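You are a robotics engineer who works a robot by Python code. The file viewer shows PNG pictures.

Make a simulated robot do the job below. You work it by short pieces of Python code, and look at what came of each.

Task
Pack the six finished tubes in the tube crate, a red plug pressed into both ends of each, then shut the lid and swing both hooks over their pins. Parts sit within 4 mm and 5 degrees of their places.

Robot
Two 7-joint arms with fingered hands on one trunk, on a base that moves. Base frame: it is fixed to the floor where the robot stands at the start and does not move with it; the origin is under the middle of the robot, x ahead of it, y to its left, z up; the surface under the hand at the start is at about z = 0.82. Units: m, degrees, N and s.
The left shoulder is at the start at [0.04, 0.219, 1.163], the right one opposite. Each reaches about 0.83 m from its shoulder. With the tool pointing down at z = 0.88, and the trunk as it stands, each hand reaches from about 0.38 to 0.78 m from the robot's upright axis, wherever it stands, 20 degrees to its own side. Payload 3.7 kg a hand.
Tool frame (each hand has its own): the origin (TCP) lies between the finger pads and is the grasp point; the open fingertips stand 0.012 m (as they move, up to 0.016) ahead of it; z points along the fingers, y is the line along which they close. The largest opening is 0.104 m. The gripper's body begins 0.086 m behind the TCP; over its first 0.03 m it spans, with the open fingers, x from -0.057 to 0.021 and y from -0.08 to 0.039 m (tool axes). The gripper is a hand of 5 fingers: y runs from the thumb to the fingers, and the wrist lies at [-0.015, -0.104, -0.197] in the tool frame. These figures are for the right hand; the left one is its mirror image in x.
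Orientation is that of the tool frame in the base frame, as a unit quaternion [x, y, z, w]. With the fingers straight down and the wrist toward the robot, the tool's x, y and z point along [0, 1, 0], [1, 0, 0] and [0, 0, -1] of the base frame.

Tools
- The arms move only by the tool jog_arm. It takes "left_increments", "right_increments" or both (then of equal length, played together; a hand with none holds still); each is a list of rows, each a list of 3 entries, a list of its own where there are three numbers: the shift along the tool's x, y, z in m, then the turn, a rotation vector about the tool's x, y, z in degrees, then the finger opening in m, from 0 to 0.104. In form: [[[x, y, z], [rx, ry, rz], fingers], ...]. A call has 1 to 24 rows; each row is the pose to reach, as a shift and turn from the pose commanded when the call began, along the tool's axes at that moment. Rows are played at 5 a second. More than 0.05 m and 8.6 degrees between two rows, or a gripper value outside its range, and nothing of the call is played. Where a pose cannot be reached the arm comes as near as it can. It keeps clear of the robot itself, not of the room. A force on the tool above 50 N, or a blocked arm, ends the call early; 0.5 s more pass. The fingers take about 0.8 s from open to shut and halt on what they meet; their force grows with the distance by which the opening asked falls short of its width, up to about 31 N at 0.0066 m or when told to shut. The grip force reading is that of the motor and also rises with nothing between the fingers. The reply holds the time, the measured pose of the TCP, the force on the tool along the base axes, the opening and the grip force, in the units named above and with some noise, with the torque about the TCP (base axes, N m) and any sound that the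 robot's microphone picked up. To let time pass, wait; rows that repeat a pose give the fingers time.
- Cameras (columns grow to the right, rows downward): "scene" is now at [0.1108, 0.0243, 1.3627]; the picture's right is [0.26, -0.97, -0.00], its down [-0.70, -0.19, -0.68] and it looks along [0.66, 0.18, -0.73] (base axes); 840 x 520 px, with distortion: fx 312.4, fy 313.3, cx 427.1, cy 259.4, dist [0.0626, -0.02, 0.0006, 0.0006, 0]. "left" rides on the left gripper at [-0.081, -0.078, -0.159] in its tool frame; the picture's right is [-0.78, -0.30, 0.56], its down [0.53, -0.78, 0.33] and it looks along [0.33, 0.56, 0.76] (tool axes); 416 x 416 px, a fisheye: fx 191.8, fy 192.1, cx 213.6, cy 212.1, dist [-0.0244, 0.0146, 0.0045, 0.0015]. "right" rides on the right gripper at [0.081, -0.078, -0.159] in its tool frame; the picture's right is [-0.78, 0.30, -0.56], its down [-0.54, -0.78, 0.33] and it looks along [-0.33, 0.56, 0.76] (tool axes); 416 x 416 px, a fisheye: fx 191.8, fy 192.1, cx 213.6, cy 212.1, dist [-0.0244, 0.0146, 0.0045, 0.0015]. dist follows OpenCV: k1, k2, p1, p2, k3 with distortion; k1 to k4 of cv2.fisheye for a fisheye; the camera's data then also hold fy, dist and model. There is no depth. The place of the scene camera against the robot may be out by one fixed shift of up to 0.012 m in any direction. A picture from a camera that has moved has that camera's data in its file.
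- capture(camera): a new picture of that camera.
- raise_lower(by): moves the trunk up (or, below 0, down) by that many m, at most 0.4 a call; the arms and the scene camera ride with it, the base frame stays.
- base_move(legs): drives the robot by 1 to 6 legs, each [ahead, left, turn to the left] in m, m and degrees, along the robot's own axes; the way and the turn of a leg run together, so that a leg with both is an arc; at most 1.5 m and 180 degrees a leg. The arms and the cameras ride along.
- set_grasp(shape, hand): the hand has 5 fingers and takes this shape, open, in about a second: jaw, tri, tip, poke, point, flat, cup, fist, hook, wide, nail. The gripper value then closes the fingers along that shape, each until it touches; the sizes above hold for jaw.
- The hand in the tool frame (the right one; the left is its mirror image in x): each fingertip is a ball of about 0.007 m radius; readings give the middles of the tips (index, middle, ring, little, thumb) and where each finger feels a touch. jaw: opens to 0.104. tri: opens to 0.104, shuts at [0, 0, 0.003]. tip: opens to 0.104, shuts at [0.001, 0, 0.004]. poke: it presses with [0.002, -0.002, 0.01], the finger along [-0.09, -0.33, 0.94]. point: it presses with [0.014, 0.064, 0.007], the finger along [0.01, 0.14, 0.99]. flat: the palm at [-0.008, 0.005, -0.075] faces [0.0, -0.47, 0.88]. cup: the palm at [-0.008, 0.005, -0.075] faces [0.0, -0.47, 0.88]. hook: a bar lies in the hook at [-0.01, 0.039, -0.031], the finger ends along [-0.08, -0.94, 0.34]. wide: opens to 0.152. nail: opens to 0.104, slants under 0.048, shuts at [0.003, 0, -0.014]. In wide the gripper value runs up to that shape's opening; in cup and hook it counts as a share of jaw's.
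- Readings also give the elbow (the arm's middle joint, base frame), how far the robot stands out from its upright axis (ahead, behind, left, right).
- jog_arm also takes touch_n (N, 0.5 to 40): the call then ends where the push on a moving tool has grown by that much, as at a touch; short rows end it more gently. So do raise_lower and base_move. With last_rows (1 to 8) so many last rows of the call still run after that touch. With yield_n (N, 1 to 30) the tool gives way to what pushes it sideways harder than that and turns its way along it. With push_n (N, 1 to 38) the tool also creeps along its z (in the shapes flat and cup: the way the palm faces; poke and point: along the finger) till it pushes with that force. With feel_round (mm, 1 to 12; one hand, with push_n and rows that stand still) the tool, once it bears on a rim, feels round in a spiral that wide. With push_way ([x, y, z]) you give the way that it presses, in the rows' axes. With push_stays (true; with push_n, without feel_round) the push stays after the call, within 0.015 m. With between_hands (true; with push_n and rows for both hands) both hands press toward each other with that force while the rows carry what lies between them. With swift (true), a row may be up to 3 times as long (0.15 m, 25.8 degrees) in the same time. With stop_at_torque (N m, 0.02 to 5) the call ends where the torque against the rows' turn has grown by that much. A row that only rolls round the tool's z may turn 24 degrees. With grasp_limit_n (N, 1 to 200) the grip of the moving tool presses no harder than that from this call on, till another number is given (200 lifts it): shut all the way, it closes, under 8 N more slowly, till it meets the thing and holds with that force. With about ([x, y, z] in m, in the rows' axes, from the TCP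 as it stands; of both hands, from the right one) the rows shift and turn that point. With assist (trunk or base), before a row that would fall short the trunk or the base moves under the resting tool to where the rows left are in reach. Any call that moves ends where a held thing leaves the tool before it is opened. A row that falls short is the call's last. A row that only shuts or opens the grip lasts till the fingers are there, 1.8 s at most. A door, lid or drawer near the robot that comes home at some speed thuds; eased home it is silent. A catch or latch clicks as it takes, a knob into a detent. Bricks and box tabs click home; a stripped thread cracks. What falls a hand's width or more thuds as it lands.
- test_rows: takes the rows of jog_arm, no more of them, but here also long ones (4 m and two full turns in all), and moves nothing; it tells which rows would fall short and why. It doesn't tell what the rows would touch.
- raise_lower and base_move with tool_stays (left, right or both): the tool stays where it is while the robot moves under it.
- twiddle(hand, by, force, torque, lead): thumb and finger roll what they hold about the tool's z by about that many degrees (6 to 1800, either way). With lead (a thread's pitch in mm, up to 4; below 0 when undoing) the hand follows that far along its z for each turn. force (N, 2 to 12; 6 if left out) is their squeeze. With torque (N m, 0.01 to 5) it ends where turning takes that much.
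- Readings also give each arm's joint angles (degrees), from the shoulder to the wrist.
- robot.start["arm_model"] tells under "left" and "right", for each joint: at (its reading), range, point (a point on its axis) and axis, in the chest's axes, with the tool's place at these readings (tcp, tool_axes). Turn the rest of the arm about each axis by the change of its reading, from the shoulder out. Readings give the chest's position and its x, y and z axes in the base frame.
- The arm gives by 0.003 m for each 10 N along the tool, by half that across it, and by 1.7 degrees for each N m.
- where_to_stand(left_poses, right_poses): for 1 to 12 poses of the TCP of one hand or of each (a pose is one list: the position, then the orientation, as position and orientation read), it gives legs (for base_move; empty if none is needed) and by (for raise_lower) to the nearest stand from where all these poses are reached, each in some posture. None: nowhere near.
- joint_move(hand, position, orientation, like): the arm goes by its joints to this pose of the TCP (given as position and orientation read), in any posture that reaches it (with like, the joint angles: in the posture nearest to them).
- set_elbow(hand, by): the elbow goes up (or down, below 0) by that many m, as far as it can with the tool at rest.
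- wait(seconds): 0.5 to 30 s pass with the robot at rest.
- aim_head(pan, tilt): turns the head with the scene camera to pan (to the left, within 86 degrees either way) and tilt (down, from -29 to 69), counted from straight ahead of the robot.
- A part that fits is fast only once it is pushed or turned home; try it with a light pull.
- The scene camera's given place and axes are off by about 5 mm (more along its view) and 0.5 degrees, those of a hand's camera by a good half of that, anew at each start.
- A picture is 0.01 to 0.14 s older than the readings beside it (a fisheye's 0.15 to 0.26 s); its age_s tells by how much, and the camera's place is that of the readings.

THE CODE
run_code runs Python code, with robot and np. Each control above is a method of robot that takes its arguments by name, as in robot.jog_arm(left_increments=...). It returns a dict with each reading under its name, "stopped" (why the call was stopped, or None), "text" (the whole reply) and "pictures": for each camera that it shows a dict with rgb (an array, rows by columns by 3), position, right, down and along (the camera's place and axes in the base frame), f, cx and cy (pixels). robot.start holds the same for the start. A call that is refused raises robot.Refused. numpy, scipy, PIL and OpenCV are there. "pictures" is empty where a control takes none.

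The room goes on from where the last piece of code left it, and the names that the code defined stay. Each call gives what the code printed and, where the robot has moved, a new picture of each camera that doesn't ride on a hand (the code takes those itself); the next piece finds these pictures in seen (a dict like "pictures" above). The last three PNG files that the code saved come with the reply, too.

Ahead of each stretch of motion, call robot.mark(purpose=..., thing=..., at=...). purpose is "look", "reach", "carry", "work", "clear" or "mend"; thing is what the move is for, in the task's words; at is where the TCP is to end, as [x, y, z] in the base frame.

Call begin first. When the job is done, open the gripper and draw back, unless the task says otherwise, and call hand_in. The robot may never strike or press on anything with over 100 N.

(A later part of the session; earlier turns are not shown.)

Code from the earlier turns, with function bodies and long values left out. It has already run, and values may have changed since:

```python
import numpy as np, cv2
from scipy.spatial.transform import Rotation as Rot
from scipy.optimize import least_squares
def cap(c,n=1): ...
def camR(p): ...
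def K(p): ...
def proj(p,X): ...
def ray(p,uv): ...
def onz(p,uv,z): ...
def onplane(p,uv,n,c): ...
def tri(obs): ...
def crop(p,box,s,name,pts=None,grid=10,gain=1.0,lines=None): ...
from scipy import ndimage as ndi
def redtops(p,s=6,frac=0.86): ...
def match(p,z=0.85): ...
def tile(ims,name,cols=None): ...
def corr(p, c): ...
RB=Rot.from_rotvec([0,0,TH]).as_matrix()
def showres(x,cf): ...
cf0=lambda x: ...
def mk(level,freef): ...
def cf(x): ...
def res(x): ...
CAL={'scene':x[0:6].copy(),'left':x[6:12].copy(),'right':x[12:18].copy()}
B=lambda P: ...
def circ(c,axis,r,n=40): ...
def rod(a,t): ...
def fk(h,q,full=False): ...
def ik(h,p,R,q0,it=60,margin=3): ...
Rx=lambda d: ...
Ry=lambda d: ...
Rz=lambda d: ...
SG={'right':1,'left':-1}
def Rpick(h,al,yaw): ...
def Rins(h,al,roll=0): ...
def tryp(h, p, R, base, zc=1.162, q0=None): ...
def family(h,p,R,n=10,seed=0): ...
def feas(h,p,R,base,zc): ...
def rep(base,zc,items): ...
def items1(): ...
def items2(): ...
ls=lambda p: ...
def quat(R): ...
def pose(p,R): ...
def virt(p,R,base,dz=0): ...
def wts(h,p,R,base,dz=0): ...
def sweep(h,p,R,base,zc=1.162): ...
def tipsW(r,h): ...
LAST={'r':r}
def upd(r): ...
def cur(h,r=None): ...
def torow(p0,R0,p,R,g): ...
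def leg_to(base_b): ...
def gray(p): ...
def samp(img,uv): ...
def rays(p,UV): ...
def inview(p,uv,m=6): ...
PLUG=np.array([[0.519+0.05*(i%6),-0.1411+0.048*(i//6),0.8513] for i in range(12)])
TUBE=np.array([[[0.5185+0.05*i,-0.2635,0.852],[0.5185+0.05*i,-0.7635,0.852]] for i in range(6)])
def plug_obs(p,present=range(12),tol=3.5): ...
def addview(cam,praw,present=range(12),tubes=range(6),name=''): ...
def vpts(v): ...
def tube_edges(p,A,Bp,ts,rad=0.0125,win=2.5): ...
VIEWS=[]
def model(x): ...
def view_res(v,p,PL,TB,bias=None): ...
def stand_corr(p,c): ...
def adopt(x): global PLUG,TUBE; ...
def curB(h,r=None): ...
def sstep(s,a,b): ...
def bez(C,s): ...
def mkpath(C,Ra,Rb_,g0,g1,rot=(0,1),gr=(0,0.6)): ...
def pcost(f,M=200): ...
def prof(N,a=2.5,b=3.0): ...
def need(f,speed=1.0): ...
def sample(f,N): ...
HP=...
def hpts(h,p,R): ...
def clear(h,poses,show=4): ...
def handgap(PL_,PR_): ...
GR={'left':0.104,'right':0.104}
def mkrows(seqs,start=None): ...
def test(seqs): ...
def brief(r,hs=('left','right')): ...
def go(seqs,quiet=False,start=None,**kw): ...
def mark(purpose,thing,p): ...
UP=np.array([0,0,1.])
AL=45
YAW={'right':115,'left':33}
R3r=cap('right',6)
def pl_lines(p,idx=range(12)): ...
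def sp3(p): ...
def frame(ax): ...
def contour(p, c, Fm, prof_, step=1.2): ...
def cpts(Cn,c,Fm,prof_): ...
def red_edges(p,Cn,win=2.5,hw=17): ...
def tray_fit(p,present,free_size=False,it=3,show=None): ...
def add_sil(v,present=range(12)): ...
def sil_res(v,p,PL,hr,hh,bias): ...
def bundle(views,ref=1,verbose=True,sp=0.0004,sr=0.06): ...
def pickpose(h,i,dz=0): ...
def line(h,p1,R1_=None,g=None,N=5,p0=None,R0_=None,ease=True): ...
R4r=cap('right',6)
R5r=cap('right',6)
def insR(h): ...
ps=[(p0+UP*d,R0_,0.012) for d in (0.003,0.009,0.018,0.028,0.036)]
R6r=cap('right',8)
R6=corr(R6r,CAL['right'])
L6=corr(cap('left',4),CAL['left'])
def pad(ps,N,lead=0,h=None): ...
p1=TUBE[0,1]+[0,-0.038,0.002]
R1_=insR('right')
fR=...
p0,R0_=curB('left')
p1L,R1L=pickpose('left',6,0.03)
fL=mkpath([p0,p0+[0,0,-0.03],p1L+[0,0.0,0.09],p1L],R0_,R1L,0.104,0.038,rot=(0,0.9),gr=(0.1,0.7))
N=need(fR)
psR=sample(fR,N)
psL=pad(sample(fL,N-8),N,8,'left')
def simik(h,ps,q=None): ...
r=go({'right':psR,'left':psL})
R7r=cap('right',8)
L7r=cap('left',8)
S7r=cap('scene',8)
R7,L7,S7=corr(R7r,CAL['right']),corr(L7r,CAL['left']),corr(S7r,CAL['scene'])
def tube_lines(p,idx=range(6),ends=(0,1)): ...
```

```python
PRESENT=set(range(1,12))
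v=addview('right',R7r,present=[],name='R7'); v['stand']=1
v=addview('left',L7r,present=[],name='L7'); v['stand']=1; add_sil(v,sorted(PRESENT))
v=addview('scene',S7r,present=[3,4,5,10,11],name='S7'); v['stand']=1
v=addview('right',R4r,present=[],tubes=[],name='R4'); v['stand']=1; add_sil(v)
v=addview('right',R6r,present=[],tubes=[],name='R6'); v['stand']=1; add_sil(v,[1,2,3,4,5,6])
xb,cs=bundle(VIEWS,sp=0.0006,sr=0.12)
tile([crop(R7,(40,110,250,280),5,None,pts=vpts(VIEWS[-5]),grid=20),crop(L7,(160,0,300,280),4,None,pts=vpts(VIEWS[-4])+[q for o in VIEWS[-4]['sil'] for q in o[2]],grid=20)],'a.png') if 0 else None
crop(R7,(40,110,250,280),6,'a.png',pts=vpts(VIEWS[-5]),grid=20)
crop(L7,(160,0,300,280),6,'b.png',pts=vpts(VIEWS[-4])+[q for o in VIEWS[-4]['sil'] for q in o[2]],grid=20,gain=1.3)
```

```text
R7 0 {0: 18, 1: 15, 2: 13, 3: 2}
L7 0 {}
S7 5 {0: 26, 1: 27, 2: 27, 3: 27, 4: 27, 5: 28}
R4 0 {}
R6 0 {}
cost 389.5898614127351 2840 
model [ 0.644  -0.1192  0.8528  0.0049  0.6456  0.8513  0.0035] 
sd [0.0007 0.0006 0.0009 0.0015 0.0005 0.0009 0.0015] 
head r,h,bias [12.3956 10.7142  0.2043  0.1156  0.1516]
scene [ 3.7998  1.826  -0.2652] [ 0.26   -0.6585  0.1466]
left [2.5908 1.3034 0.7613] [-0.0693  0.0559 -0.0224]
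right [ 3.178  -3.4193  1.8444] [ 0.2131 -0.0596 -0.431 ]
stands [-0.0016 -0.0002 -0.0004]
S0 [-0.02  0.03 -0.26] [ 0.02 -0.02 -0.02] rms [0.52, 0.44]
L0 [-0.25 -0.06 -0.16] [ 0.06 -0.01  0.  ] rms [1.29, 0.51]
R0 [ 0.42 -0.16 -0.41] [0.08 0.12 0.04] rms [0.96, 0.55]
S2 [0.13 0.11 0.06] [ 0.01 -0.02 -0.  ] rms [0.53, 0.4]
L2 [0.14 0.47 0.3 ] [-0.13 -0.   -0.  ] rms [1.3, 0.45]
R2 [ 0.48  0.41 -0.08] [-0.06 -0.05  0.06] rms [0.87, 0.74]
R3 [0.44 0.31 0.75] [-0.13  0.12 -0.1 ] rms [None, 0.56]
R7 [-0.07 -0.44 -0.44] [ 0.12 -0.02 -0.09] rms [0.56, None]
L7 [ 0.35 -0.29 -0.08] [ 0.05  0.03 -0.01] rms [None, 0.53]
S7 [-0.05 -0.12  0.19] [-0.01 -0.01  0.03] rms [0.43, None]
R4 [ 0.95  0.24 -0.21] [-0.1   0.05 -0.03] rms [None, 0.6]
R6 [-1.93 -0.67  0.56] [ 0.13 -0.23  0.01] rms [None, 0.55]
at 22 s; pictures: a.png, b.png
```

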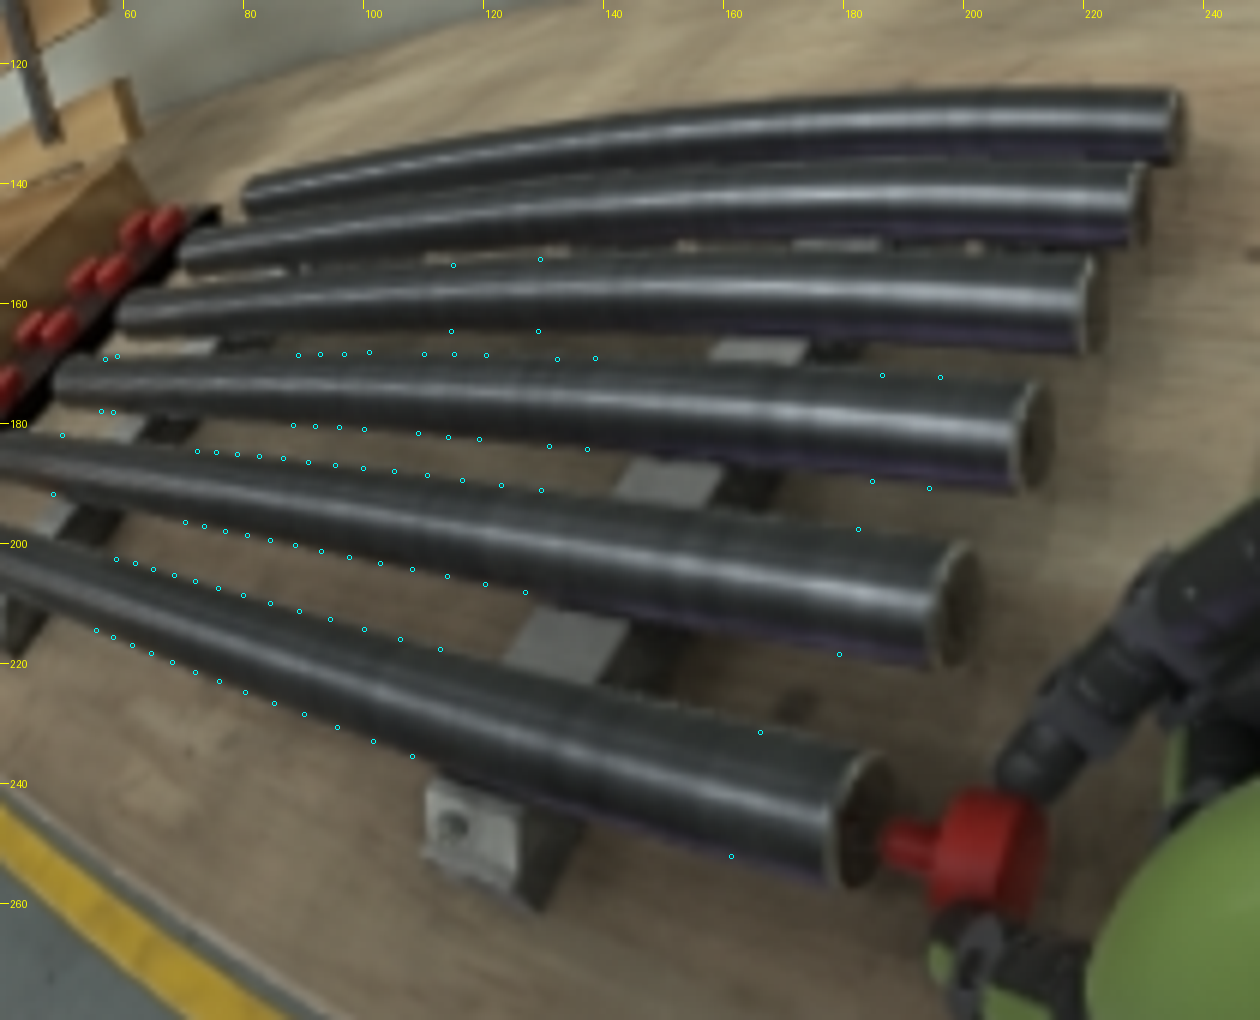

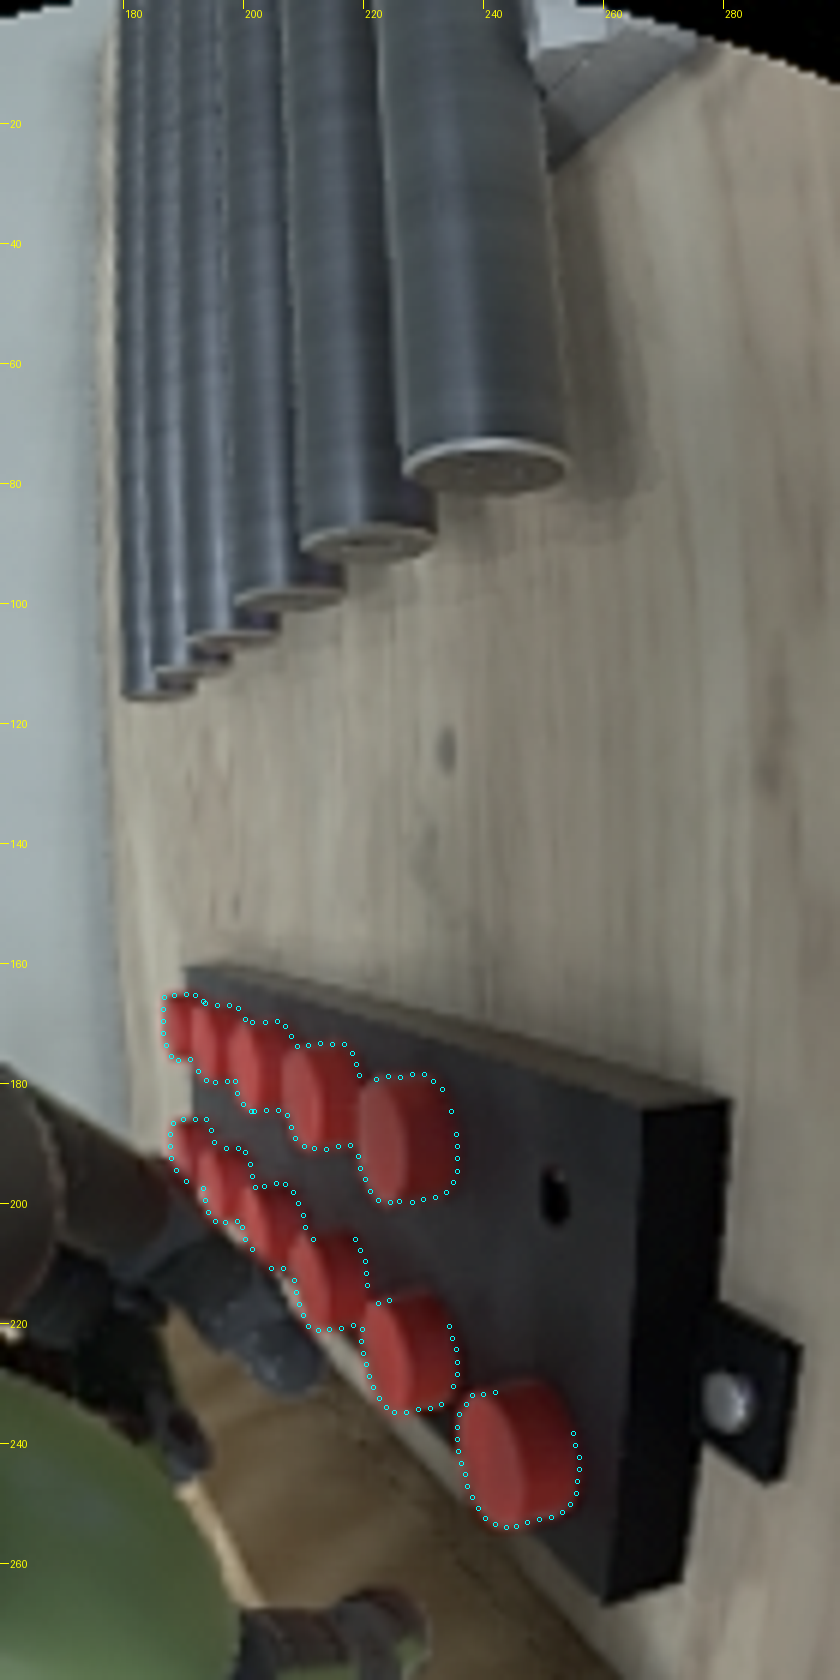

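```python
adopt(xb); HR,HH=0.0126,0.011
def cap(c,n=1,skip=2):
    for i in range(skip): robot.capture(camera=c)
    ps=[robot.capture(camera=c)['pictures'][c] for i in range(n)]
    p=dict(ps[-1]); p['rgb']=np.mean([q['rgb'].astype(float) for q in ps],0).round().astype(np.uint8)
    for k in ['position','right','down','along']: p[k]=np.mean([q[k] for q in ps],0)
    p['cam']=c
    return p
def shot(c,n=6): return corr(cap(c,n),CAL[c])
def tube_edges(p,A,Bp,ts,rad=0.0125,win=2.5):
    sp=sp3(p); ax=(Bp-A)/np.linalg.norm(Bp-A); out=[]
    for t in ts:
        c=A+t*(Bp-A); w=p['position']-c; w-=ax*(w@ax); D=np.linalg.norm(w); w/=D; n=np.cross(ax,w); e=[]
        for sg in (1,-1):
            q=c+rad*(w*rad/D+sg*n*np.sqrt(1-(rad/D)**2))
            if (q-p['position'])@p['along']<0.02: break
            uv,uv2,uvc=proj(p,[q,q+ax*0.002,c])
            if not inview(p,uv): break
            tg=(uv2-uv)/np.linalg.norm(uv2-uv); nn=np.array([-tg[1],tg[0]]); nn*=np.sign(nn@(uv-uvc))
            s=np.arange(-win-1.8,win+1.81,0.1)
            G=uv+s[:,None,None]*nn+np.arange(-2,2.1,1)[None,:,None]*tg
            C=np.stack([samp(sp[k],G).mean(1) for k in range(3)],1)
            f=C[:,0]-0.95*C[:,2]
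            g=np.gradient(ndi.gaussian_filter1d(f,4)); k=np.argmax(g[18:-18])+18
            if k<=18 or k>=len(s)-19: break
            ci,co=C[k-18],C[k+18]
            if f[k+18]-f[k-18]<7 or co[0]<1.13*co[2] or co[0]<co[1]-1 or ci[0]>1.12*ci[2]+4 or co[0]>1.6*co[1]: break
            d=co-ci; d=d-0.6*d.mean(); m=(C[k-18:k+19]-ci)@d/((co-ci)@d)
            j=np.nonzero((m[:-1]<0.5)&(m[1:]>=0.5))[0]
            if len(j)!=1: break
            j=j[0]; e.append(uv+nn*(s[k-18+j]+0.1*(0.5-m[j])/(m[j+1]-m[j])))
        if len(e)==2: out.append((t,e[0],e[1]))
    return out
def rack_pnp(p,tubes=range(6),ts=np.linspace(0.01,0.99,50),sp=0.0012,sr=0.2):
    y=np.zeros(6)
    for it in range(2):
        q=corr(p,y); v=dict(plug={},tube={})
        for i in tubes:
            e=tube_edges(q,B(TUBE[i,0]),B(TUBE[i,1]),ts,win=3 if it==0 else 1.8)
            if len(e): v['tube'][i]=(np.array([a[0] for a in e]),rays(q,np.array([a[1] for a in e])),rays(q,np.array([a[2] for a in e])),e)
        def res(y):
            r=np.array(view_res(v,corr(p,y),PLUG,TUBE)); r=np.sign(r)*np.sqrt(np.log1p(r*r))
            return np.r_[r,y[:3]/sp,y[3:]/np.radians(sr)]
        y=least_squares(res,y,x_scale=0.001).x
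    return corr(p,y),y,v
SR,SL=0.0045,0.0125   # shank radius, length
def plug_profiles(sr=None,sl=None):
    sr=sr or SR; sl=sl or SL
    return [[(-HH,HR),(0,HR)],[(0,sr)]+[(sl-sr+sr*np.sin(a),sr*np.cos(a)) for a in np.radians([0,20,40,60,80])]]
def plug_fit(views,c0,a0,prior_c=None,sig=0.002,free_v=True,free_size=False):
    # c0: centre of head underside (bench), a0: axis towards shank (bench)
    F0=frame(a0); nv=len(views); x=np.r_[np.zeros(5),np.zeros(nv),SR,SL]
    def pose(x,j): return B(c0+x[:3]+np.array(a0)*x[5+j]),RB@F0@Rot.from_rotvec([x[3]*50,x[4]*50,0]).as_matrix()
    for it in range(4):
        obs=[]
        for j,p in enumerate(views):
            c,Fm=pose(x,j)
            for k,pr in enumerate(plug_profiles(x[-2],x[-1])):
                Cn,uv=red_edges(p,contour(p,c,Fm,pr,step=0.8),win=[4,2.5,1.5,1.2][it])
                if len(Cn): obs.append((j,k,Cn,uv))
        def res(x):
            r=[]
            for j,k,Cn,uv in obs:
                c,Fm=pose(x,j); r+=list((((proj(views[j],cpts(Cn,c,Fm,plug_profiles(x[-2],x[-1])[k]))-uv)*Cn[:,7:9]).sum(1)+0.1)/(0.35 if it>1 else 0.8))
            r=np.array(r); r=np.sign(r)*np.sqrt(np.log1p(r*r))
            s=0.002 if free_size else 1e-6
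            return np.r_[r,x[:3]/sig,x[3:5]*50/0.12,x[5]/1e-6,x[6:5+nv]/(0.003 if free_v else 1e-6),(x[-2]-SR)/s,(x[-1]-SL)/s]
        s=least_squares(res,x,x_scale=0.001); x=s.x
    c,Fm=pose(x,0)
    return dict(c=RB.T@c,a=RB.T@Fm[:,2],x=x,obs=obs,poses=[pose(x,j) for j in range(nv)],n=sum(len(o[2]) for o in obs),sd=np.sqrt(np.diag(np.linalg.inv(s.jac.T@s.jac)))[:3])
def plug_lines(p,c,Fm,sr=None,sl=None):
    out=[]
    for pr in plug_profiles(sr,sl):
        Cn=contour(p,c,Fm,pr,step=0.7); out.append(np.r_[Cn[:,5:7],Cn[:1,5:7]])
    return out
def plug_guess(h):
    p,R=curB(h); a=R@np.array([SG[h]*np.sin(np.radians(AL)),0,np.cos(np.radians(AL))])
    return p+R@np.array([0,-0.0006,0.003])+a*0.006,a
R7,S7=corr(R7r,CAL['right']),corr(S7r,CAL['scene'])
Rq,y,v=rack_pnp(R7); print(y*1000,{i:len(t[0]) for i,t in v['tube'].items()})
Sq,y2,v2=rack_pnp(S7); print(y2*1000)
c0,a0=plug_guess('right'); print('guess',c0,a0,'tube',TUBE[0,1])
for vs,fv in (([Rq],True),([Rq,Sq],True),([Rq,Sq],False)):
    f=plug_fit(vs,c0,a0,free_v=fv,free_size=True); print(f['c'],f['a'],f['x'][5:]*1000,f['n'],f['sd']*1000)
f=plug_fit([Rq,Sq],c0,a0,free_size=True)
rim=lambda p,v:[proj(p,B(circ([TUBE[0,1,0],v,TUBE[0,1,2]],[0,1,0],0.0125)))]
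tile([crop(Rq,(165,225,225,275),15,None,gain=1.4,lines=plug_lines(Rq,*f['poses'][0],*f['x'][-2:])+rim(Rq,-0.7725),pts=[q for o in f['obs'] if o[0]==0 for q in o[3]]),
      crop(Sq,(630,285,680,335),15,None,gain=1.4,lines=plug_lines(Sq,*f['poses'][1],*f['x'][-2:])+rim(Sq,-0.7725))],'a.png')
```

```text
[-0.1227 -0.2982 -0.6753  2.9614  0.5599 -2.0707] {0: 32, 1: 28, 2: 28, 3: 7, 4: 1}
[-0.0028 -0.3221  0.5938 -0.5668  3.2888  0.1524]
guess [ 0.5207 -0.7946  0.8508] [-0.0038  1.      0.0048] tube [ 0.5215 -0.7649  0.8513]
[ 0.5203 -0.7927  0.8493] [ 0.0318  0.999  -0.032 ] [ 0.      4.1421 15.3672] 62 [0.683  0.5684 1.4659]
[ 0.5198 -0.7925  0.8506] [0.0055 0.9995 0.0313] [ 0.     -0.8585  4.1274 14.2392] 119 [0.4702 0.4855 0.9661]
[ 0.5196 -0.7929  0.8511] [0.0156 0.9998 0.0123] [ 0.     -0.      4.1016 14.5827] 119 [0.1222 0.1315 0.2241]
at 22 s; pictures: a.png
```

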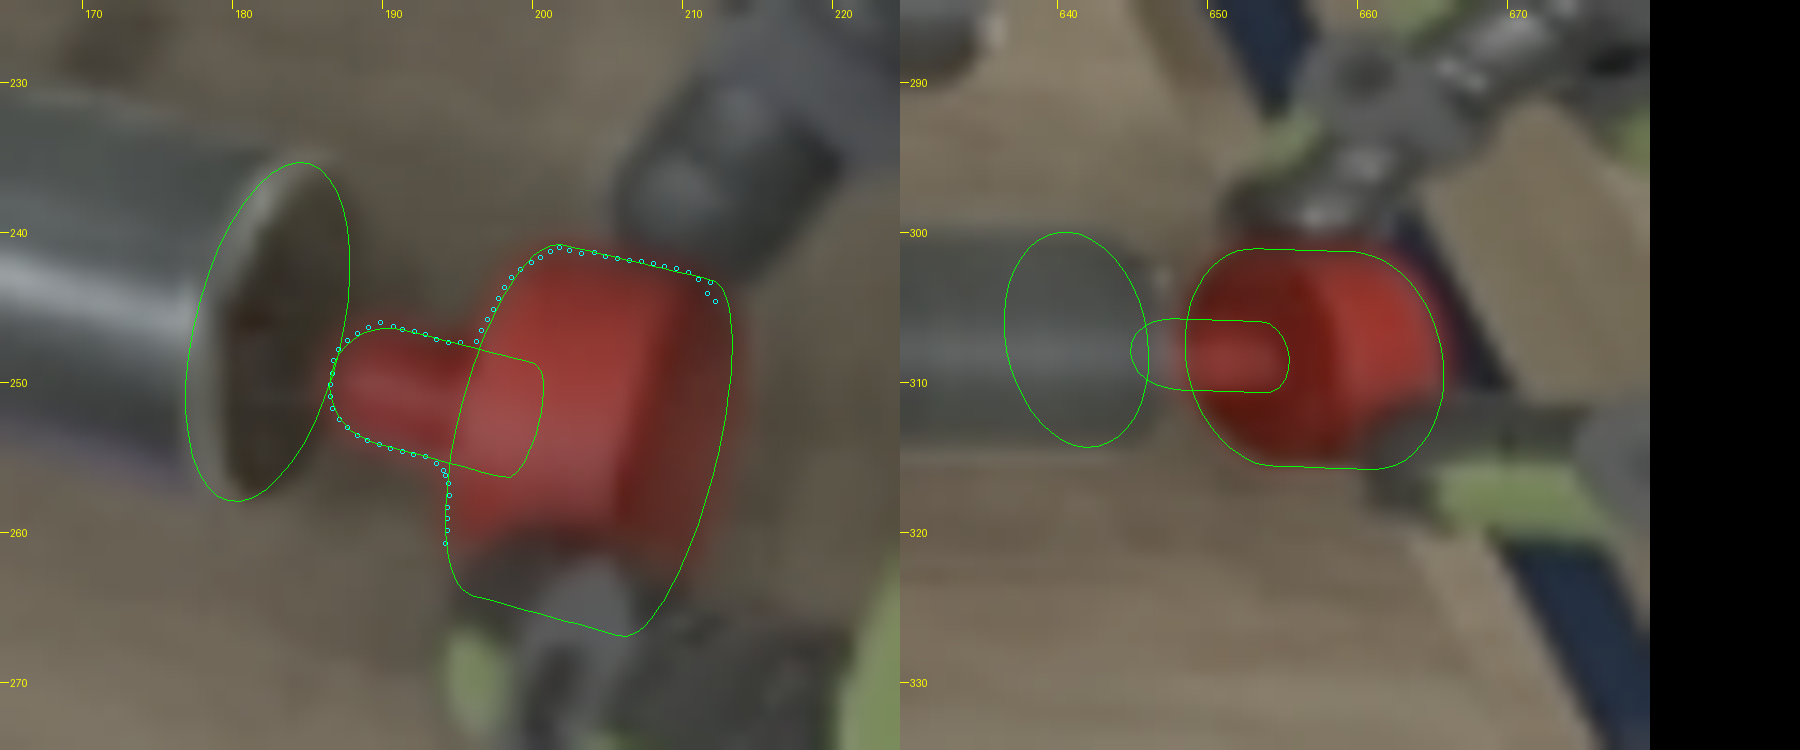

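```python
SR,SL=0.0041,0.0145
def red_edges(p,Cn,win=2.5,hw=17):
    sp=sp3(p); s=np.arange(-win-hw/10,win+hw/10+0.01,0.1); G=Cn[:,None,5:7]+s[None,:,None]*Cn[:,None,7:9]
    C=np.stack([samp(sp[k],G) for k in range(3)],2); f=C[...,0]-C[...,1]
    ok=np.zeros(len(Cn),bool); uv=np.zeros((len(Cn),2)); iv=inview(p,Cn[:,5:7],5)
    for i in range(len(Cn)):
        if not iv[i]: continue
        g=-np.gradient(f[i]); k=np.argmax(g[hw:-hw])+hw
        if k<=hw or k>=len(s)-hw-1: continue
        ci=C[i,k-hw]; fi,fo=f[i,k-hw],f[i,k+hw]
        if not (ci[0]>1.7*ci[1] and ci[0]>40) or fi-fo<20 or fo>0.45*fi: continue
        m=(f[i,k-hw:k+hw+1]-fo)/(fi-fo); j=np.nonzero((m[:-1]>=0.5)&(m[1:]<0.5))[0]
        if len(j)!=1: continue
        j=j[0]; uv[i]=Cn[i,5:7]+Cn[i,7:9]*(s[k-hw+j]+0.1*(m[j]-0.5)/(m[j]-m[j+1])); ok[i]=True
    return Cn[ok],uv[ok]
L7=corr(L7r,CAL['left']); x,n,rm=tray_fit(L7,sorted(PRESENT)); print('tray shift',x*1000,n,rm,PLUG[6])
print('check on R5',tray_fit(corr(R5r,CAL['right']),range(1,12))[0]*1000,PLUG[0])
PP=np.array([0.0003,-0.0006,0.003])
def pickpose(h,i,dz=0):
    R=Rpick(h,AL,YAW[h]); return PLUG[i]+UP*(dz-0.0055)-R@(PP*[SG[h],1,1]),R
print(pickpose('right',0)[0])
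p1,R1_=pickpose('left',6); p1=p1+x[:3]*0.7
mark('reach','red plug',p1)
r=go({'left':line('left',p1,R1_,N=6)}); print(p1,r['left_fingertips'],(tipsW(r,'left')@RB)[[0,4]])
L8r=cap('left',6); L8=corr(L8r,CAL['left']); print(tray_fit(L8,sorted(PRESENT))[0]*1000)
crop(L8,(170,195,270,305),9,'a.png',gain=1.6,lines=[proj(L8,circ(t,L8['along'],0.006)) for t in tipsW(r,'left')[[0,4]]])
```

```text
tray shift [ 0.5101  0.601   0.493  12.6    11.      0.063 ] 312 0.15040405849891564 [ 0.5189 -0.0958  0.8528]
check on R5 [ 0.4963  0.2091 -2.4575 12.6    11.      0.1573] [ 0.5191 -0.1438  0.8528]
[ 0.5172 -0.1441  0.8496]
  L p[ 0.5192 -0.0976  0.8511] F[ 0.   0.8 -0.5] T[-0.02  0.   -0.01] gap 0.0366 gf 0.1 elbow[0.19 0.09 1.01] q[ 37  55 -68 131  -1 -72  17]
  t 23.1 chest z 1.1622 stopped: None ['right_touch: [[-0.0003, 0.0105, 0.0054], -, -, -, [-0.0004, -0.0123, 0.0042]]', "left joints allow a turn about the tool's z of: [250.0, -150.0]"]
[ 0.5187 -0.0973  0.85  ] [[-0.0009, 0.0264, 0.0046], [0.0088, -0.0039, -0.0464], [0.0257, -0.0067, -0.0547], [0.037, -0.008, -0.0622], [-0.0002, -0.0264, 0.0027]] [[ 0.5427 -0.1099  0.8473]
 [ 0.4981 -0.0816  0.849 ]]
[ 1.5504  0.8727 -2.6476 12.6    11.      0.0325]
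at 23 s; pictures: scene, a.png
```

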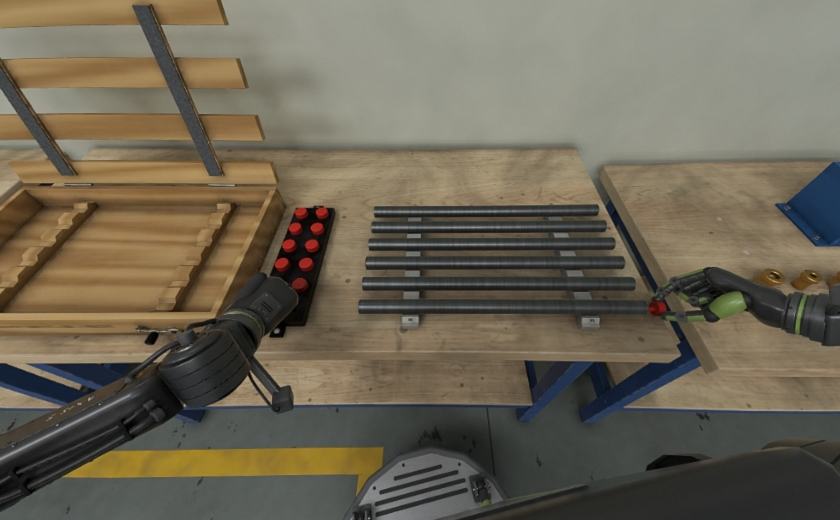

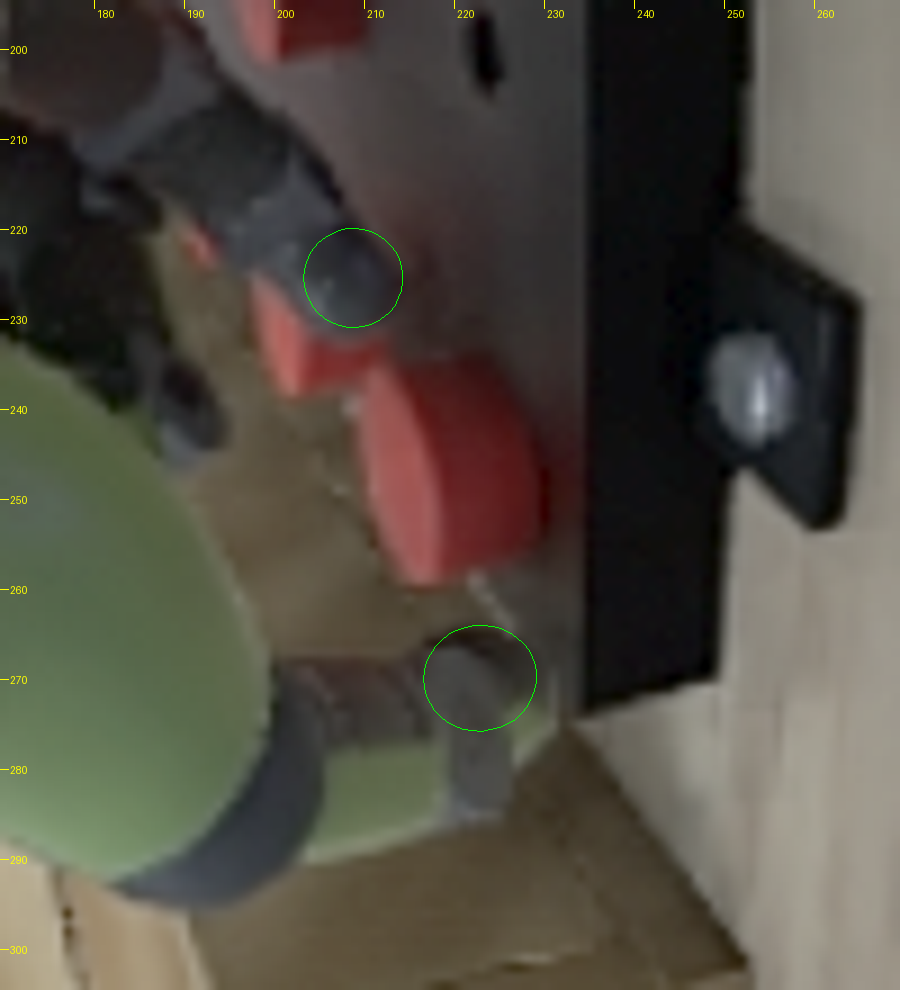

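```python
def tray_pnp(p,present,it=3,sp=0.002,sr=0.4):
    y=np.zeros(7); pr=[(0,HR),(-HH,HR)]
    sh=tray_fit(p,present,it=1)[0][:3]; y[:3]=-camR(p).T@B(sh)
    for k in range(it):
        q=corr(p,y); Xs=[];U=[];Nn=[]
        for i in present:
            c=B(PLUG[i])
            if (c-q['position'])@q['along']<0.03: continue
            Cn,uv=red_edges(q,contour(q,c,np.eye(3),pr),win=2.0 if k==0 else 1.2)
            if len(Cn): Xs.append(cpts(Cn,c,np.eye(3),pr)); U.append(uv); Nn.append(Cn[:,7:9])
        Xs,U,Nn=map(np.concatenate,(Xs,U,Nn))
        def res(y):
            r=(((proj(corr(p,y),Xs)-U)*Nn).sum(1)+y[6]*1000)/0.35; r=np.sign(r)*np.sqrt(np.log1p(r*r))
            return np.r_[r,y[:3]/sp,y[3:6]/np.radians(sr),(y[6]-0.0001)/0.0001]
        y=least_squares(res,y,x_scale=0.001).x
    return corr(p,y),y,len(U)
def truepose(h,p,q,pr=None):
    # hand pose implied by refined camera q (p: camera from readings)
    ph,Rh=pr or cur(h); D=camR(q)@camR(p).T
    return RB.T@(q['position']+D@(ph-p['position'])),RB.T@D@Rh,np.degrees(RB.T@Rot.from_matrix(D).as_rotvec())
for k in range(2):
    Lx=shot('left',4); q,y,n=tray_pnp(Lx,sorted(PRESENT)); tp=truepose('left',Lx,q); print(Lx['position'],n,tp[0]-curB('left')[0],tp[2])
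print(L8['position'])
for nm,raw,h,pres,pB in (('L7',L7r,'left',range(1,12),(0.5166,-0.0997,0.8843)),('R3',R3r,'right',range(12),(0.5169,-0.1457,0.8899)),('R4',R4r,'right',range(12),(0.5154,-0.1456,0.849)),('R5',R5r,'right',range(1,12),(0.5171,-0.1435,0.8481)),('R6',R6r,'right',range(1,7),(0.5177,-0.143,0.885))):
    p=corr(raw,CAL[h]); q,y,n=tray_pnp(p,pres); tp=truepose(h,p,q,(B(pB),np.eye(3))); print(nm,n,tp[0],(tp[0]-pB)*1000,tp[2])
```

```text
[ 0.3899 -0.1258  0.9024] 146 [-0.0014 -0.0007  0.0027] [ 0.0906 -0.0259 -0.0791]
[ 0.3899 -0.1258  0.9024] 144 [-0.0014 -0.0007  0.0026] [ 0.1174 -0.0607 -0.0964]
[ 0.3899 -0.1258  0.9024]
L7 303 [ 0.516  -0.1003  0.884 ] [-0.5822 -0.6094 -0.3338] [-0.0144  0.0714 -0.0363]
R3 371 [ 0.518  -0.1449  0.8903] [1.1303 0.8472 0.4487] [ 0.1116 -0.2186 -0.1836]
R4 153 [ 0.5151 -0.1464  0.8506] [-0.2988 -0.7712  1.631 ] [-0.2513  0.0374 -0.0896]
R5 155 [ 0.5167 -0.1434  0.8505] [-0.4039  0.0773  2.3726] [ 0.0164 -0.021  -0.1361]
R6 200 [ 0.5173 -0.1426  0.8814] [-0.4057  0.3884 -3.6298] [ 0.1678 -0.0017  0.044 ]
at 23 s; pictures: none, as the robot has not moved
```

```python
print(robot.capture(camera='left')['pictures']['left']['age_s'])
r=upd(robot.wait(seconds=0.5)); brief(r)
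Lx=shot('left',4); q,y,n=tray_pnp(Lx,sorted(PRESENT)); tp=truepose('left',Lx,q); print(Lx['age_s'],Lx['position'],n,tp[0],tp[0]-curB('left')[0],tp[2])
```

```text
0.198
  L p[ 0.5192 -0.0977  0.851 ] F[ 0.9 -0.5 -0.3] T[ 0.   -0.03  0.02] gap 0.0366 gf 0.0 elbow[0.19 0.09 1.01] q[ 37  55 -68 131  -1 -72  17]
  R p[ 0.5211 -0.8028  0.8529] F[0.7 0.2 0.2] T[ 0.    0.02 -0.01] gap 0.021 gf 13.8 elbow[ 0.16 -0.91  1.12] q[ 104  116 -131   95  149  -41  -35]
  t 23.6 chest z 1.1622 stopped: None ['left_mean force: [0.3, -0.16, 0.3]', 'right_mean force: [0.18, -0.32, -0.6]', 'right_touch: [[-0.0005, 0.0104, 0.0055], -, -, -, [0.0001, -0.0122, 0.0035]]']
0.209 [ 0.3899 -0.1259  0.9025] 140 [ 0.518  -0.0983  0.8524] [-0.0012 -0.0005  0.0014] [-0.0202 -0.0312 -0.063 ]
at 24 s; pictures: scene
```

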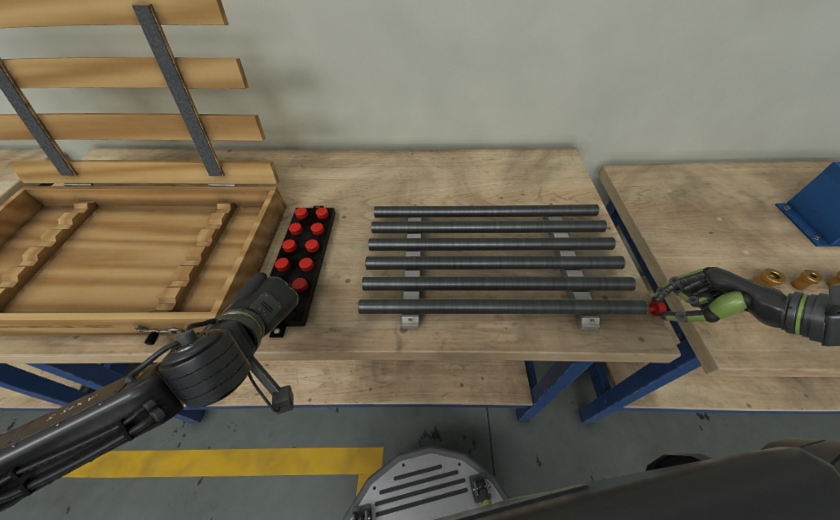

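```python
def prof(N,a=2.5,b=3.0):
    j=np.arange(N); t=np.clip((N-j-0.55)/(b+0.6),0,1)
    return np.minimum(np.minimum(1,(j+0.7)/a),t*t*(3-2*t))
def line(h,p1,R1_=None,g=None,N=5,p0=None,R0_=None,ease=True):
    pc,Rc_=curB(h); p0=pc if p0 is None else p0; R0_=Rc_ if R0_ is None else R0_
    R1_=R0_ if R1_ is None else R1_; g=GR[h] if g is None else g
    rv=Rot.from_matrix(R0_.T@R1_).as_rotvec(); w=prof(N,1.5,2.5) if ease and N>2 else np.ones(N); t=np.cumsum(w)/w.sum()
    return [(p0+(p1-p0)*s,R0_@Rot.from_rotvec(rv*s).as_matrix(),g) for s in t]
print(prof(20).round(2),prof(6,1.5,2.5).round(2))
p0,R0_=curB('left'); p1=p0+[0.0003,0.0006,-0.0023]; R1_=pickpose('left',6)[1]
r=go({'left':[(p1,R1_,0.033),(p1,R1_,0.026),(p1,R1_,0.012),(p1,R1_,0.012)]}); print(r['left_fingertips'])
L9=shot('left',4); q,y,n=tray_pnp(L9,[1,2,3,4,5,7,8,9,10,11]); tp=truepose('left',L9,q); print(tp[0],tp[2])
crop(L9,(170,195,270,305),9,'a.png',gain=1.6)
```

```text
[0.28 0.68 1.   1.   1.   1.   1.   1.   1.   1.   1.   1.   1.   1.   1.   1.   0.99 0.76 0.36 0.04] [0.47 1.   1.   0.89 0.45 0.06]
  L p[ 0.5212 -0.0955  0.8512] F[ 0.3 -1.2  4.3] T[-0.04 -0.08  0.  ] gap 0.0231 gf 20.5 elbow[0.19 0.09 1.01] q[ 37  55 -68 131   0 -72  18]
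  t 25.1 chest z 1.1623 stopped: None ['left_mean force: [0.81, 0.42, 2.77]', 'left_touch: [[-0.0041, 0.0143, 0.0046], -, -, -, [0.0, -0.0119, 0.0031]]', 'right_mean force: [-0.02, 0.1, -0.04]', 'right_touch: [[-0.0003, 0.0119, 0.0045], -, -, -, [0.0005, -0.0121, 0.004]]', "left joints allow a turn about the tool's z of: [250.0, -150.0]"]
[[-0.0029, 0.0171, 0.0028], [0.0087, -0.0036, -0.0551], [0.0253, -0.0074, -0.0622], [0.0356, -0.0068, -0.0677], [0.0004, -0.017, 0.0018]]
[ 0.5205 -0.0957  0.8498] [-0.1523  0.2685 -0.0513]
at 25 s; pictures: scene, a.png
```

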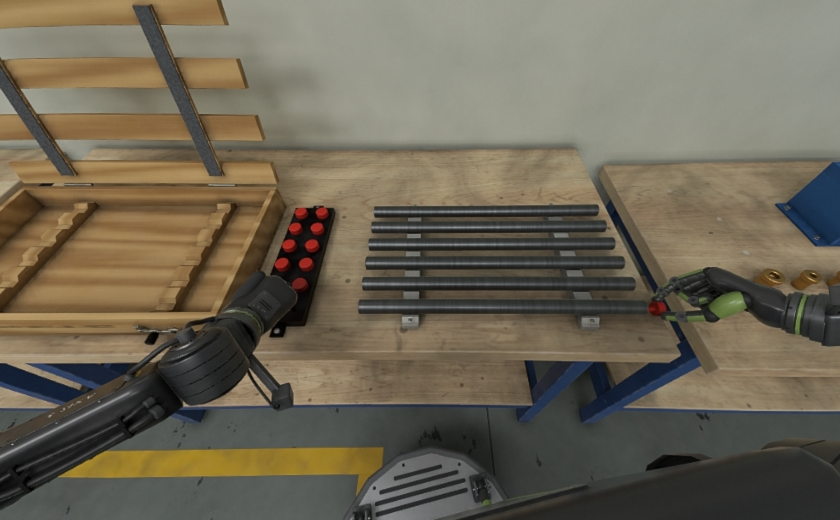

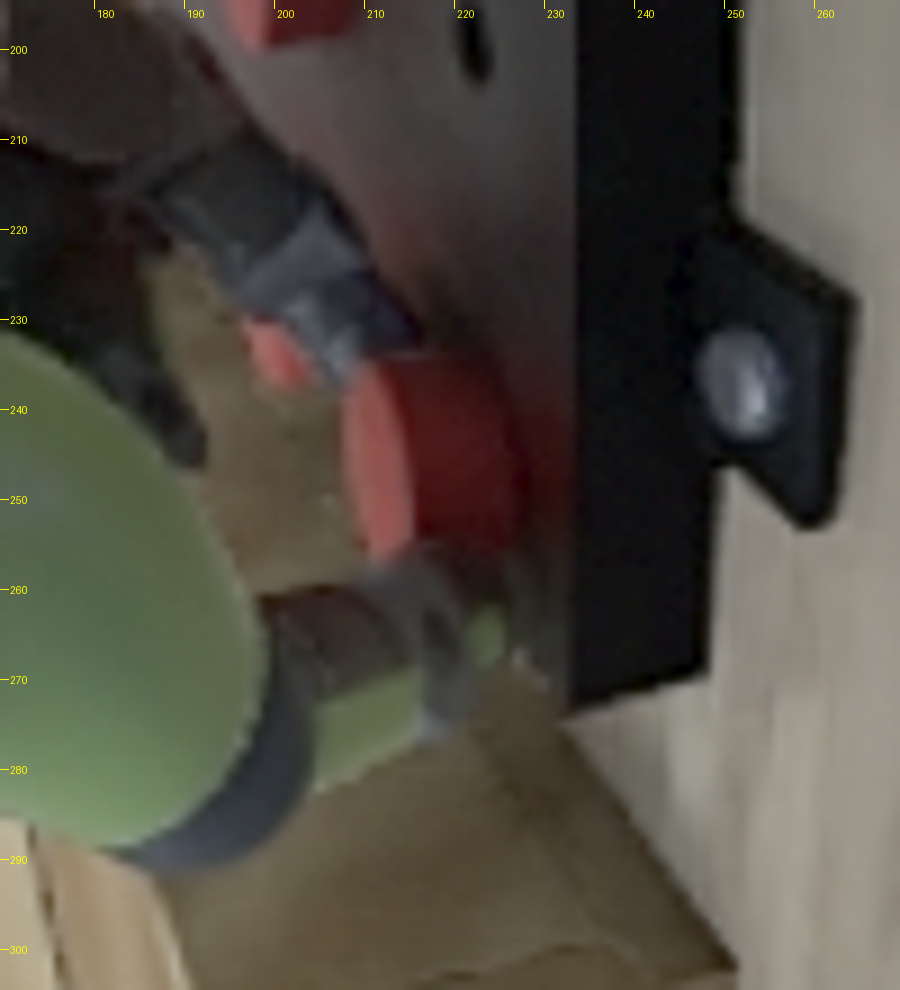

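```python
PRESENT.discard(6)
def liftpath(h,C,R1_,g,lift=0.022,rot=(0.0,0.95)):
    p0,R0_=curB(h); pre=[(p0+UP*d,R0_,g) for d in (0.003,0.011,lift)]
    f=mkpath([p0+UP*lift]+C,R0_,R1_,g,g,rot=rot)
    return pre,f
def sample(f,N,a=2.5,b=3.0):
    S,C=pcost(f); w=prof(N,a,b); t=np.cumsum(w)/w.sum()*C[-1]
    return [f(s) for s in np.interp(t,C,S)]
def need(f,speed=1.0,a=2.5,b=3.0):
    S,C=pcost(f); N=2
    while C[-1]/prof(N,a,b).sum()*prof(N,a,b).max()>speed: N+=1
    return N
p0,_=curB('left'); p1=TUBE[0,0]+[0,0.031,0.003]
pre,f=liftpath('left',[p0+[0,0,0.10],p1+[0,0.0,0.10],p1],insR('left'),0.012,rot=(0.05,0.85))
N=need(f,1.0,1.5); psL=pre+sample(f,N,1.5); print(len(psL),clear('left',psL[3:]),test({'left':psL}))
print(simik('left',psL)[::3].round(2))
```

```text
18 [(('little', 'tray'), (-1.5, 14)), (('thumb', 'tubes'), (17.3, 14)), (('index', 'tubes'), (17.5, 13)), (('thumb', 'table'), (18.8, 14))] every row is in reach
[[ 36.98  54.84 -67.28 130.56   0.77 -72.01  17.09   0.     0.19   0.09   1.01]
 [ 40.54  55.49 -63.75 134.22   8.51 -75.91  15.33   0.     0.2    0.09   1.02]
 [ 45.66  56.17 -53.78 133.28  34.44 -74.65  25.47   0.     0.21   0.1    1.04]
 [ 44.6   56.57 -48.15 129.    50.76 -67.14  36.54   0.     0.2    0.1    1.04]
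 [ 37.51  56.28 -44.64 124.43  60.77 -54.87  45.95   0.     0.19   0.1    1.02]
 [ 26.46  52.4  -45.03 117.78  63.57 -40.    48.89   0.     0.17   0.08   0.99]]
at 25 s; pictures: scene
```

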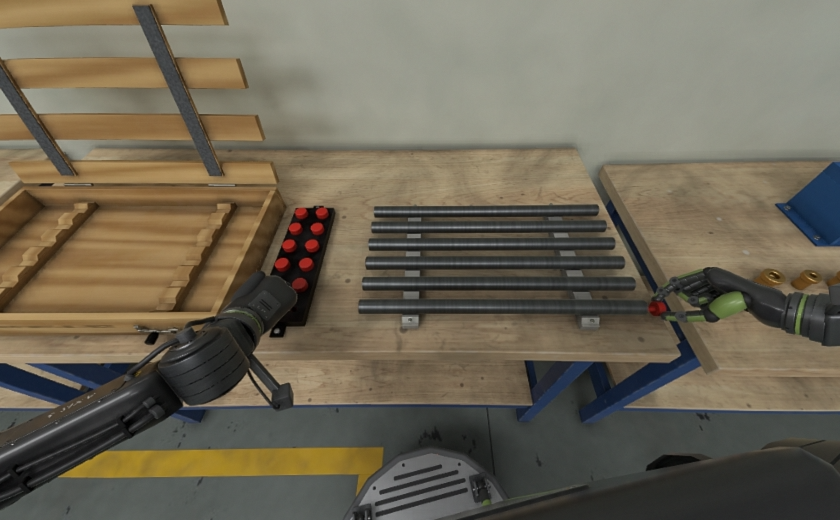

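```python
Sx=shot('scene',6); pR,RR=curB('right')
ls=[proj(Sx,circ(B(X),B(X)-Sx['position'],rad)) for X,(q,rad) in list(zip(hpts('right',pR,RR),HP))[2:6]]
im1=crop(Sx,(640,250,760,340),8,None,gain=1.8,lines=ls,pts=proj(Sx,tipsW(LAST['r'],'right')))
pR5=np.array([0.5177,-0.143,0.885]); RR5=pickpose('right',0)[1]
ls=[proj(L6,circ(B(X),B(X)-L6['position'],rad)) for X,(q,rad) in list(zip(hpts('right',pR5,RR5),HP))[2:6]]
im2=crop(L6,(316,245,416,335),8,None,gain=1.8,lines=ls)
tile([im1,im2],'a.png')
```

```text
at 25 s; pictures: a.png
```

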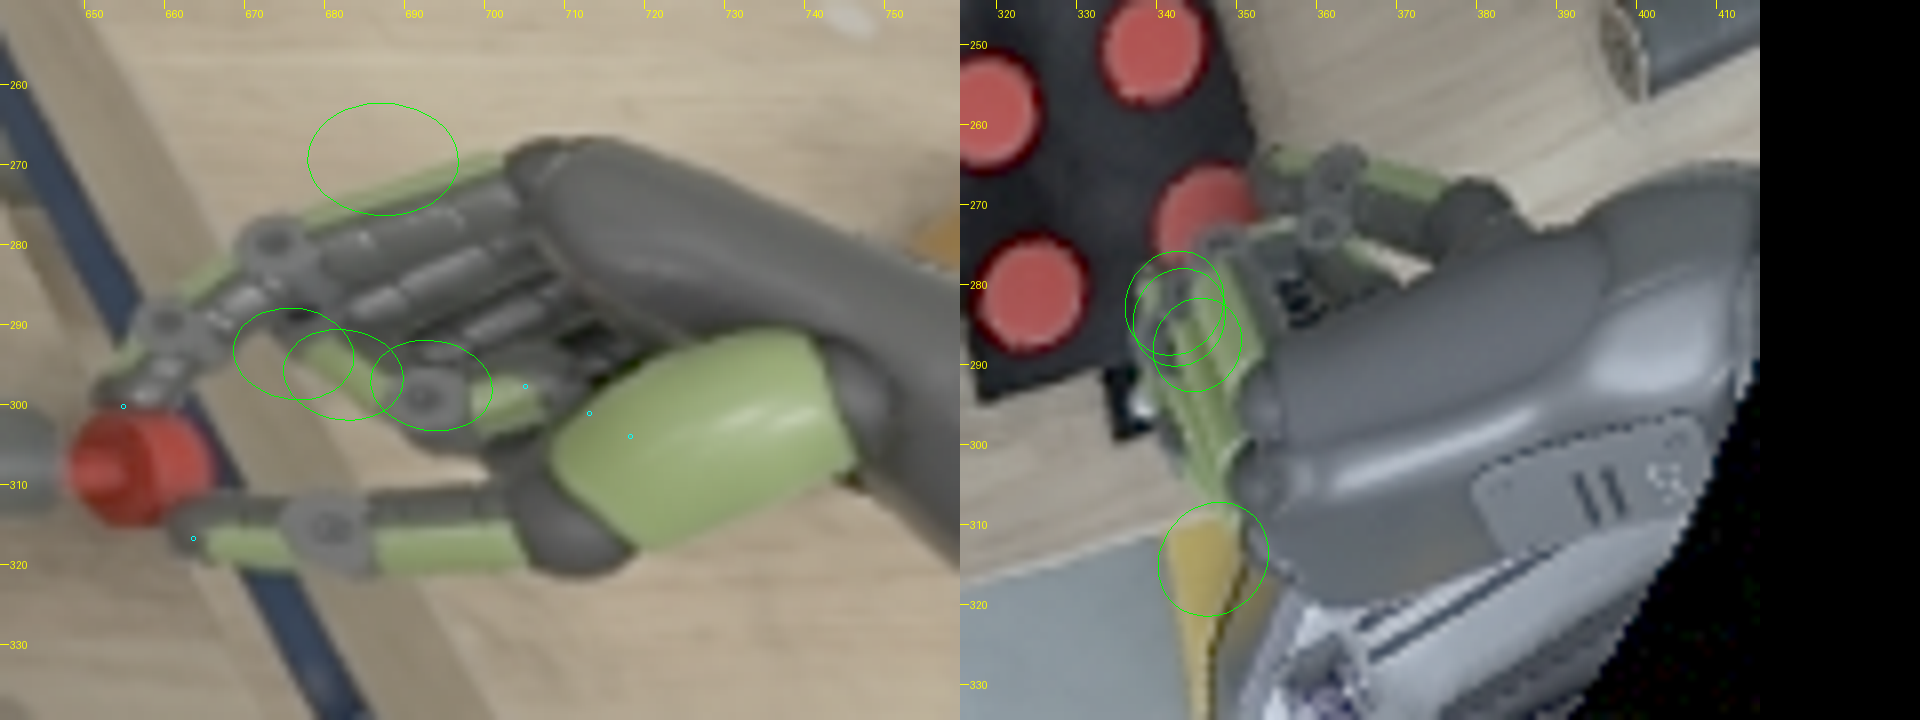

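```python
def intool(p,uv,pB,RB_,x):
    o=RB_.T@(RB.T@p['position']-pB); d=RB_.T@RB.T@ray(p,uv); return o+d*(x-o[0])/d[0]
pS=np.array([0.5173,-0.1426,0.8825])
for nm,uv,x in (('little PIP',(347.7,276.5),-0.043),('little DIP',(360.3,273),-0.04),('ring PIP',(344.2,281.5),-0.028),('middle PIP',(341,287),-0.011)):
    q=intool(L6,uv,pS,RR5,x); print(nm,q,'d',(-q[0]-q[2])*0.707,'height',(q[0]-q[2])*0.707)
```

```text
little PIP [-0.043   0.0069 -0.042 ] d 0.06008901397094566 height -0.0007129860290543113
little DIP [-0.04   -0.0108 -0.0536] d 0.06616896649388088 height 0.009608966493880865
ring PIP [-0.028   0.0149 -0.0313] d 0.041916480910083445 height 0.0023244809100834156
middle PIP [-0.011   0.0241 -0.0208] d 0.022451423972909477 height 0.006897423972909463
at 25 s; pictures: none, as the robot has not moved
```

```python
HP[3]=((-0.043,0.007,-0.042),0.008); HP[4]=((-0.028,0.015,-0.031),0.009); HP[5]=((-0.011,0.024,-0.021),0.009); HP[2]=((0.008,0.03,-0.075),0.014)
mark('carry','red plug',p1)
r=go({'left':psL}); print(p1)
def measure(h,i,hand=None,scene=None,draw=None):
    e=0 if h=='left' else 1
    Hq,y,v=rack_pnp(hand or shot(h,6)); Sq=scene or rack_pnp(shot('scene',6))[0]
    c0,a0=plug_guess(h); f=plug_fit([Hq,Sq],c0,a0,free_v=True); f2=plug_fit([Hq,Sq],c0,a0,free_v=False)
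    A,Bp=TUBE[i]; ax=(Bp-A)/np.linalg.norm(Bp-A); 
    def off(c): return (c-(A+ax*((c-A)@ax)))[[0,2]]*1000
    print(f"{h}: cam corr {(y[:3]*1000).round(1)} n{ {k:len(t[0]) for k,t in v['tube'].items()} } guess off {off(c0).round(1)} | head off {off(f['c']).round(1)} tip off {off(f['c']+f['a']*0.012).round(1)} v {f['c'][1]:.4f} axis {np.degrees(f['a'][[0,2]]).round(1)} n {f['n']} | stereo head {off(f2['c']).round(1)} tip {off(f2['c']+f2['a']*0.012).round(1)} v {f2['c'][1]:.4f} axis {np.degrees(f2['a'][[0,2]]).round(1)}")
    if draw is not None:
        for p,ps_,w,s in ((Hq,f['poses'][0],32,12),(Sq,f['poses'][1],24,16)):
            u,v_=proj(p,ps_[0])[0]
            draw.append(crop(p,(u-w,v_-w*0.75,u+w,v_+w*0.75),s,None,gain=1.4,lines=plug_lines(p,*ps_)+[proj(p,B(circ(A+ax*((ENDV[i,e]-A[1])/ax[1]),[0,1,0],0.0125)))]))
    f['Hq'],f['Sq'],f['st']=Hq,Sq,f2; return f
ENDV=np.array([[-0.2640,-0.7728]]*6)
ims=[]; Sq=rack_pnp(shot('scene',6))[0]
fL=measure('left',0,scene=Sq,draw=ims); fR=measure('right',0,scene=Sq,draw=ims); tile(ims,'a.png',2)
```

```text
L p[ 0.5205 -0.2356  0.8501] F[ 0.2 -0.4 -0.3] T[-0.02  0.    0.  ] gap 0.0237 gf 13.9 elbow[0.17 0.07 0.97] q[ 22  49 -42 116  62 -40  45]
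  t 29.0 chest z 1.163 stopped: None ['left_touch: [[-0.0017, 0.0136, 0.0034], -, -, -, [-0.0005, -0.0119, 0.0025]]', 'right_touch: [[-0.0003, 0.0113, 0.0034], -, -, -, [0.0, -0.0115, 0.0027]]', "left joints allow a turn about the tool's z of: [10.0, -140.0]"]
[ 0.5198 -0.2339  0.8543]
left: cam corr [ 0.5 -1.  -2.1] n{0: 19, 1: 5, 2: 2} guess off [ 0.2 -3.3] | head off [ 2.3 -4. ] tip off [ 2.1 -4.4] v -0.2460 axis [-1.1 -2.3] n 135 | stereo head [ 2.2 -3.7] tip [ 1.9 -4.1] v -0.2459 axis [-1.1 -2.1]
right: cam corr [-0.1 -0.5 -0.8] n{0: 33, 1: 31, 2: 27, 3: 6, 4: 1} guess off [-1.1 -0.5] | head off [-2.7 -0. ] tip off [-2.3 -0.2] v -0.7943 axis [ 1.8 -0.9] n 143 | stereo head [-2.  -1.5] tip [-1.6 -1.8] v -0.7937 axis [ 1.7 -1.4]
at 29 s; pictures: scene, a.png
```

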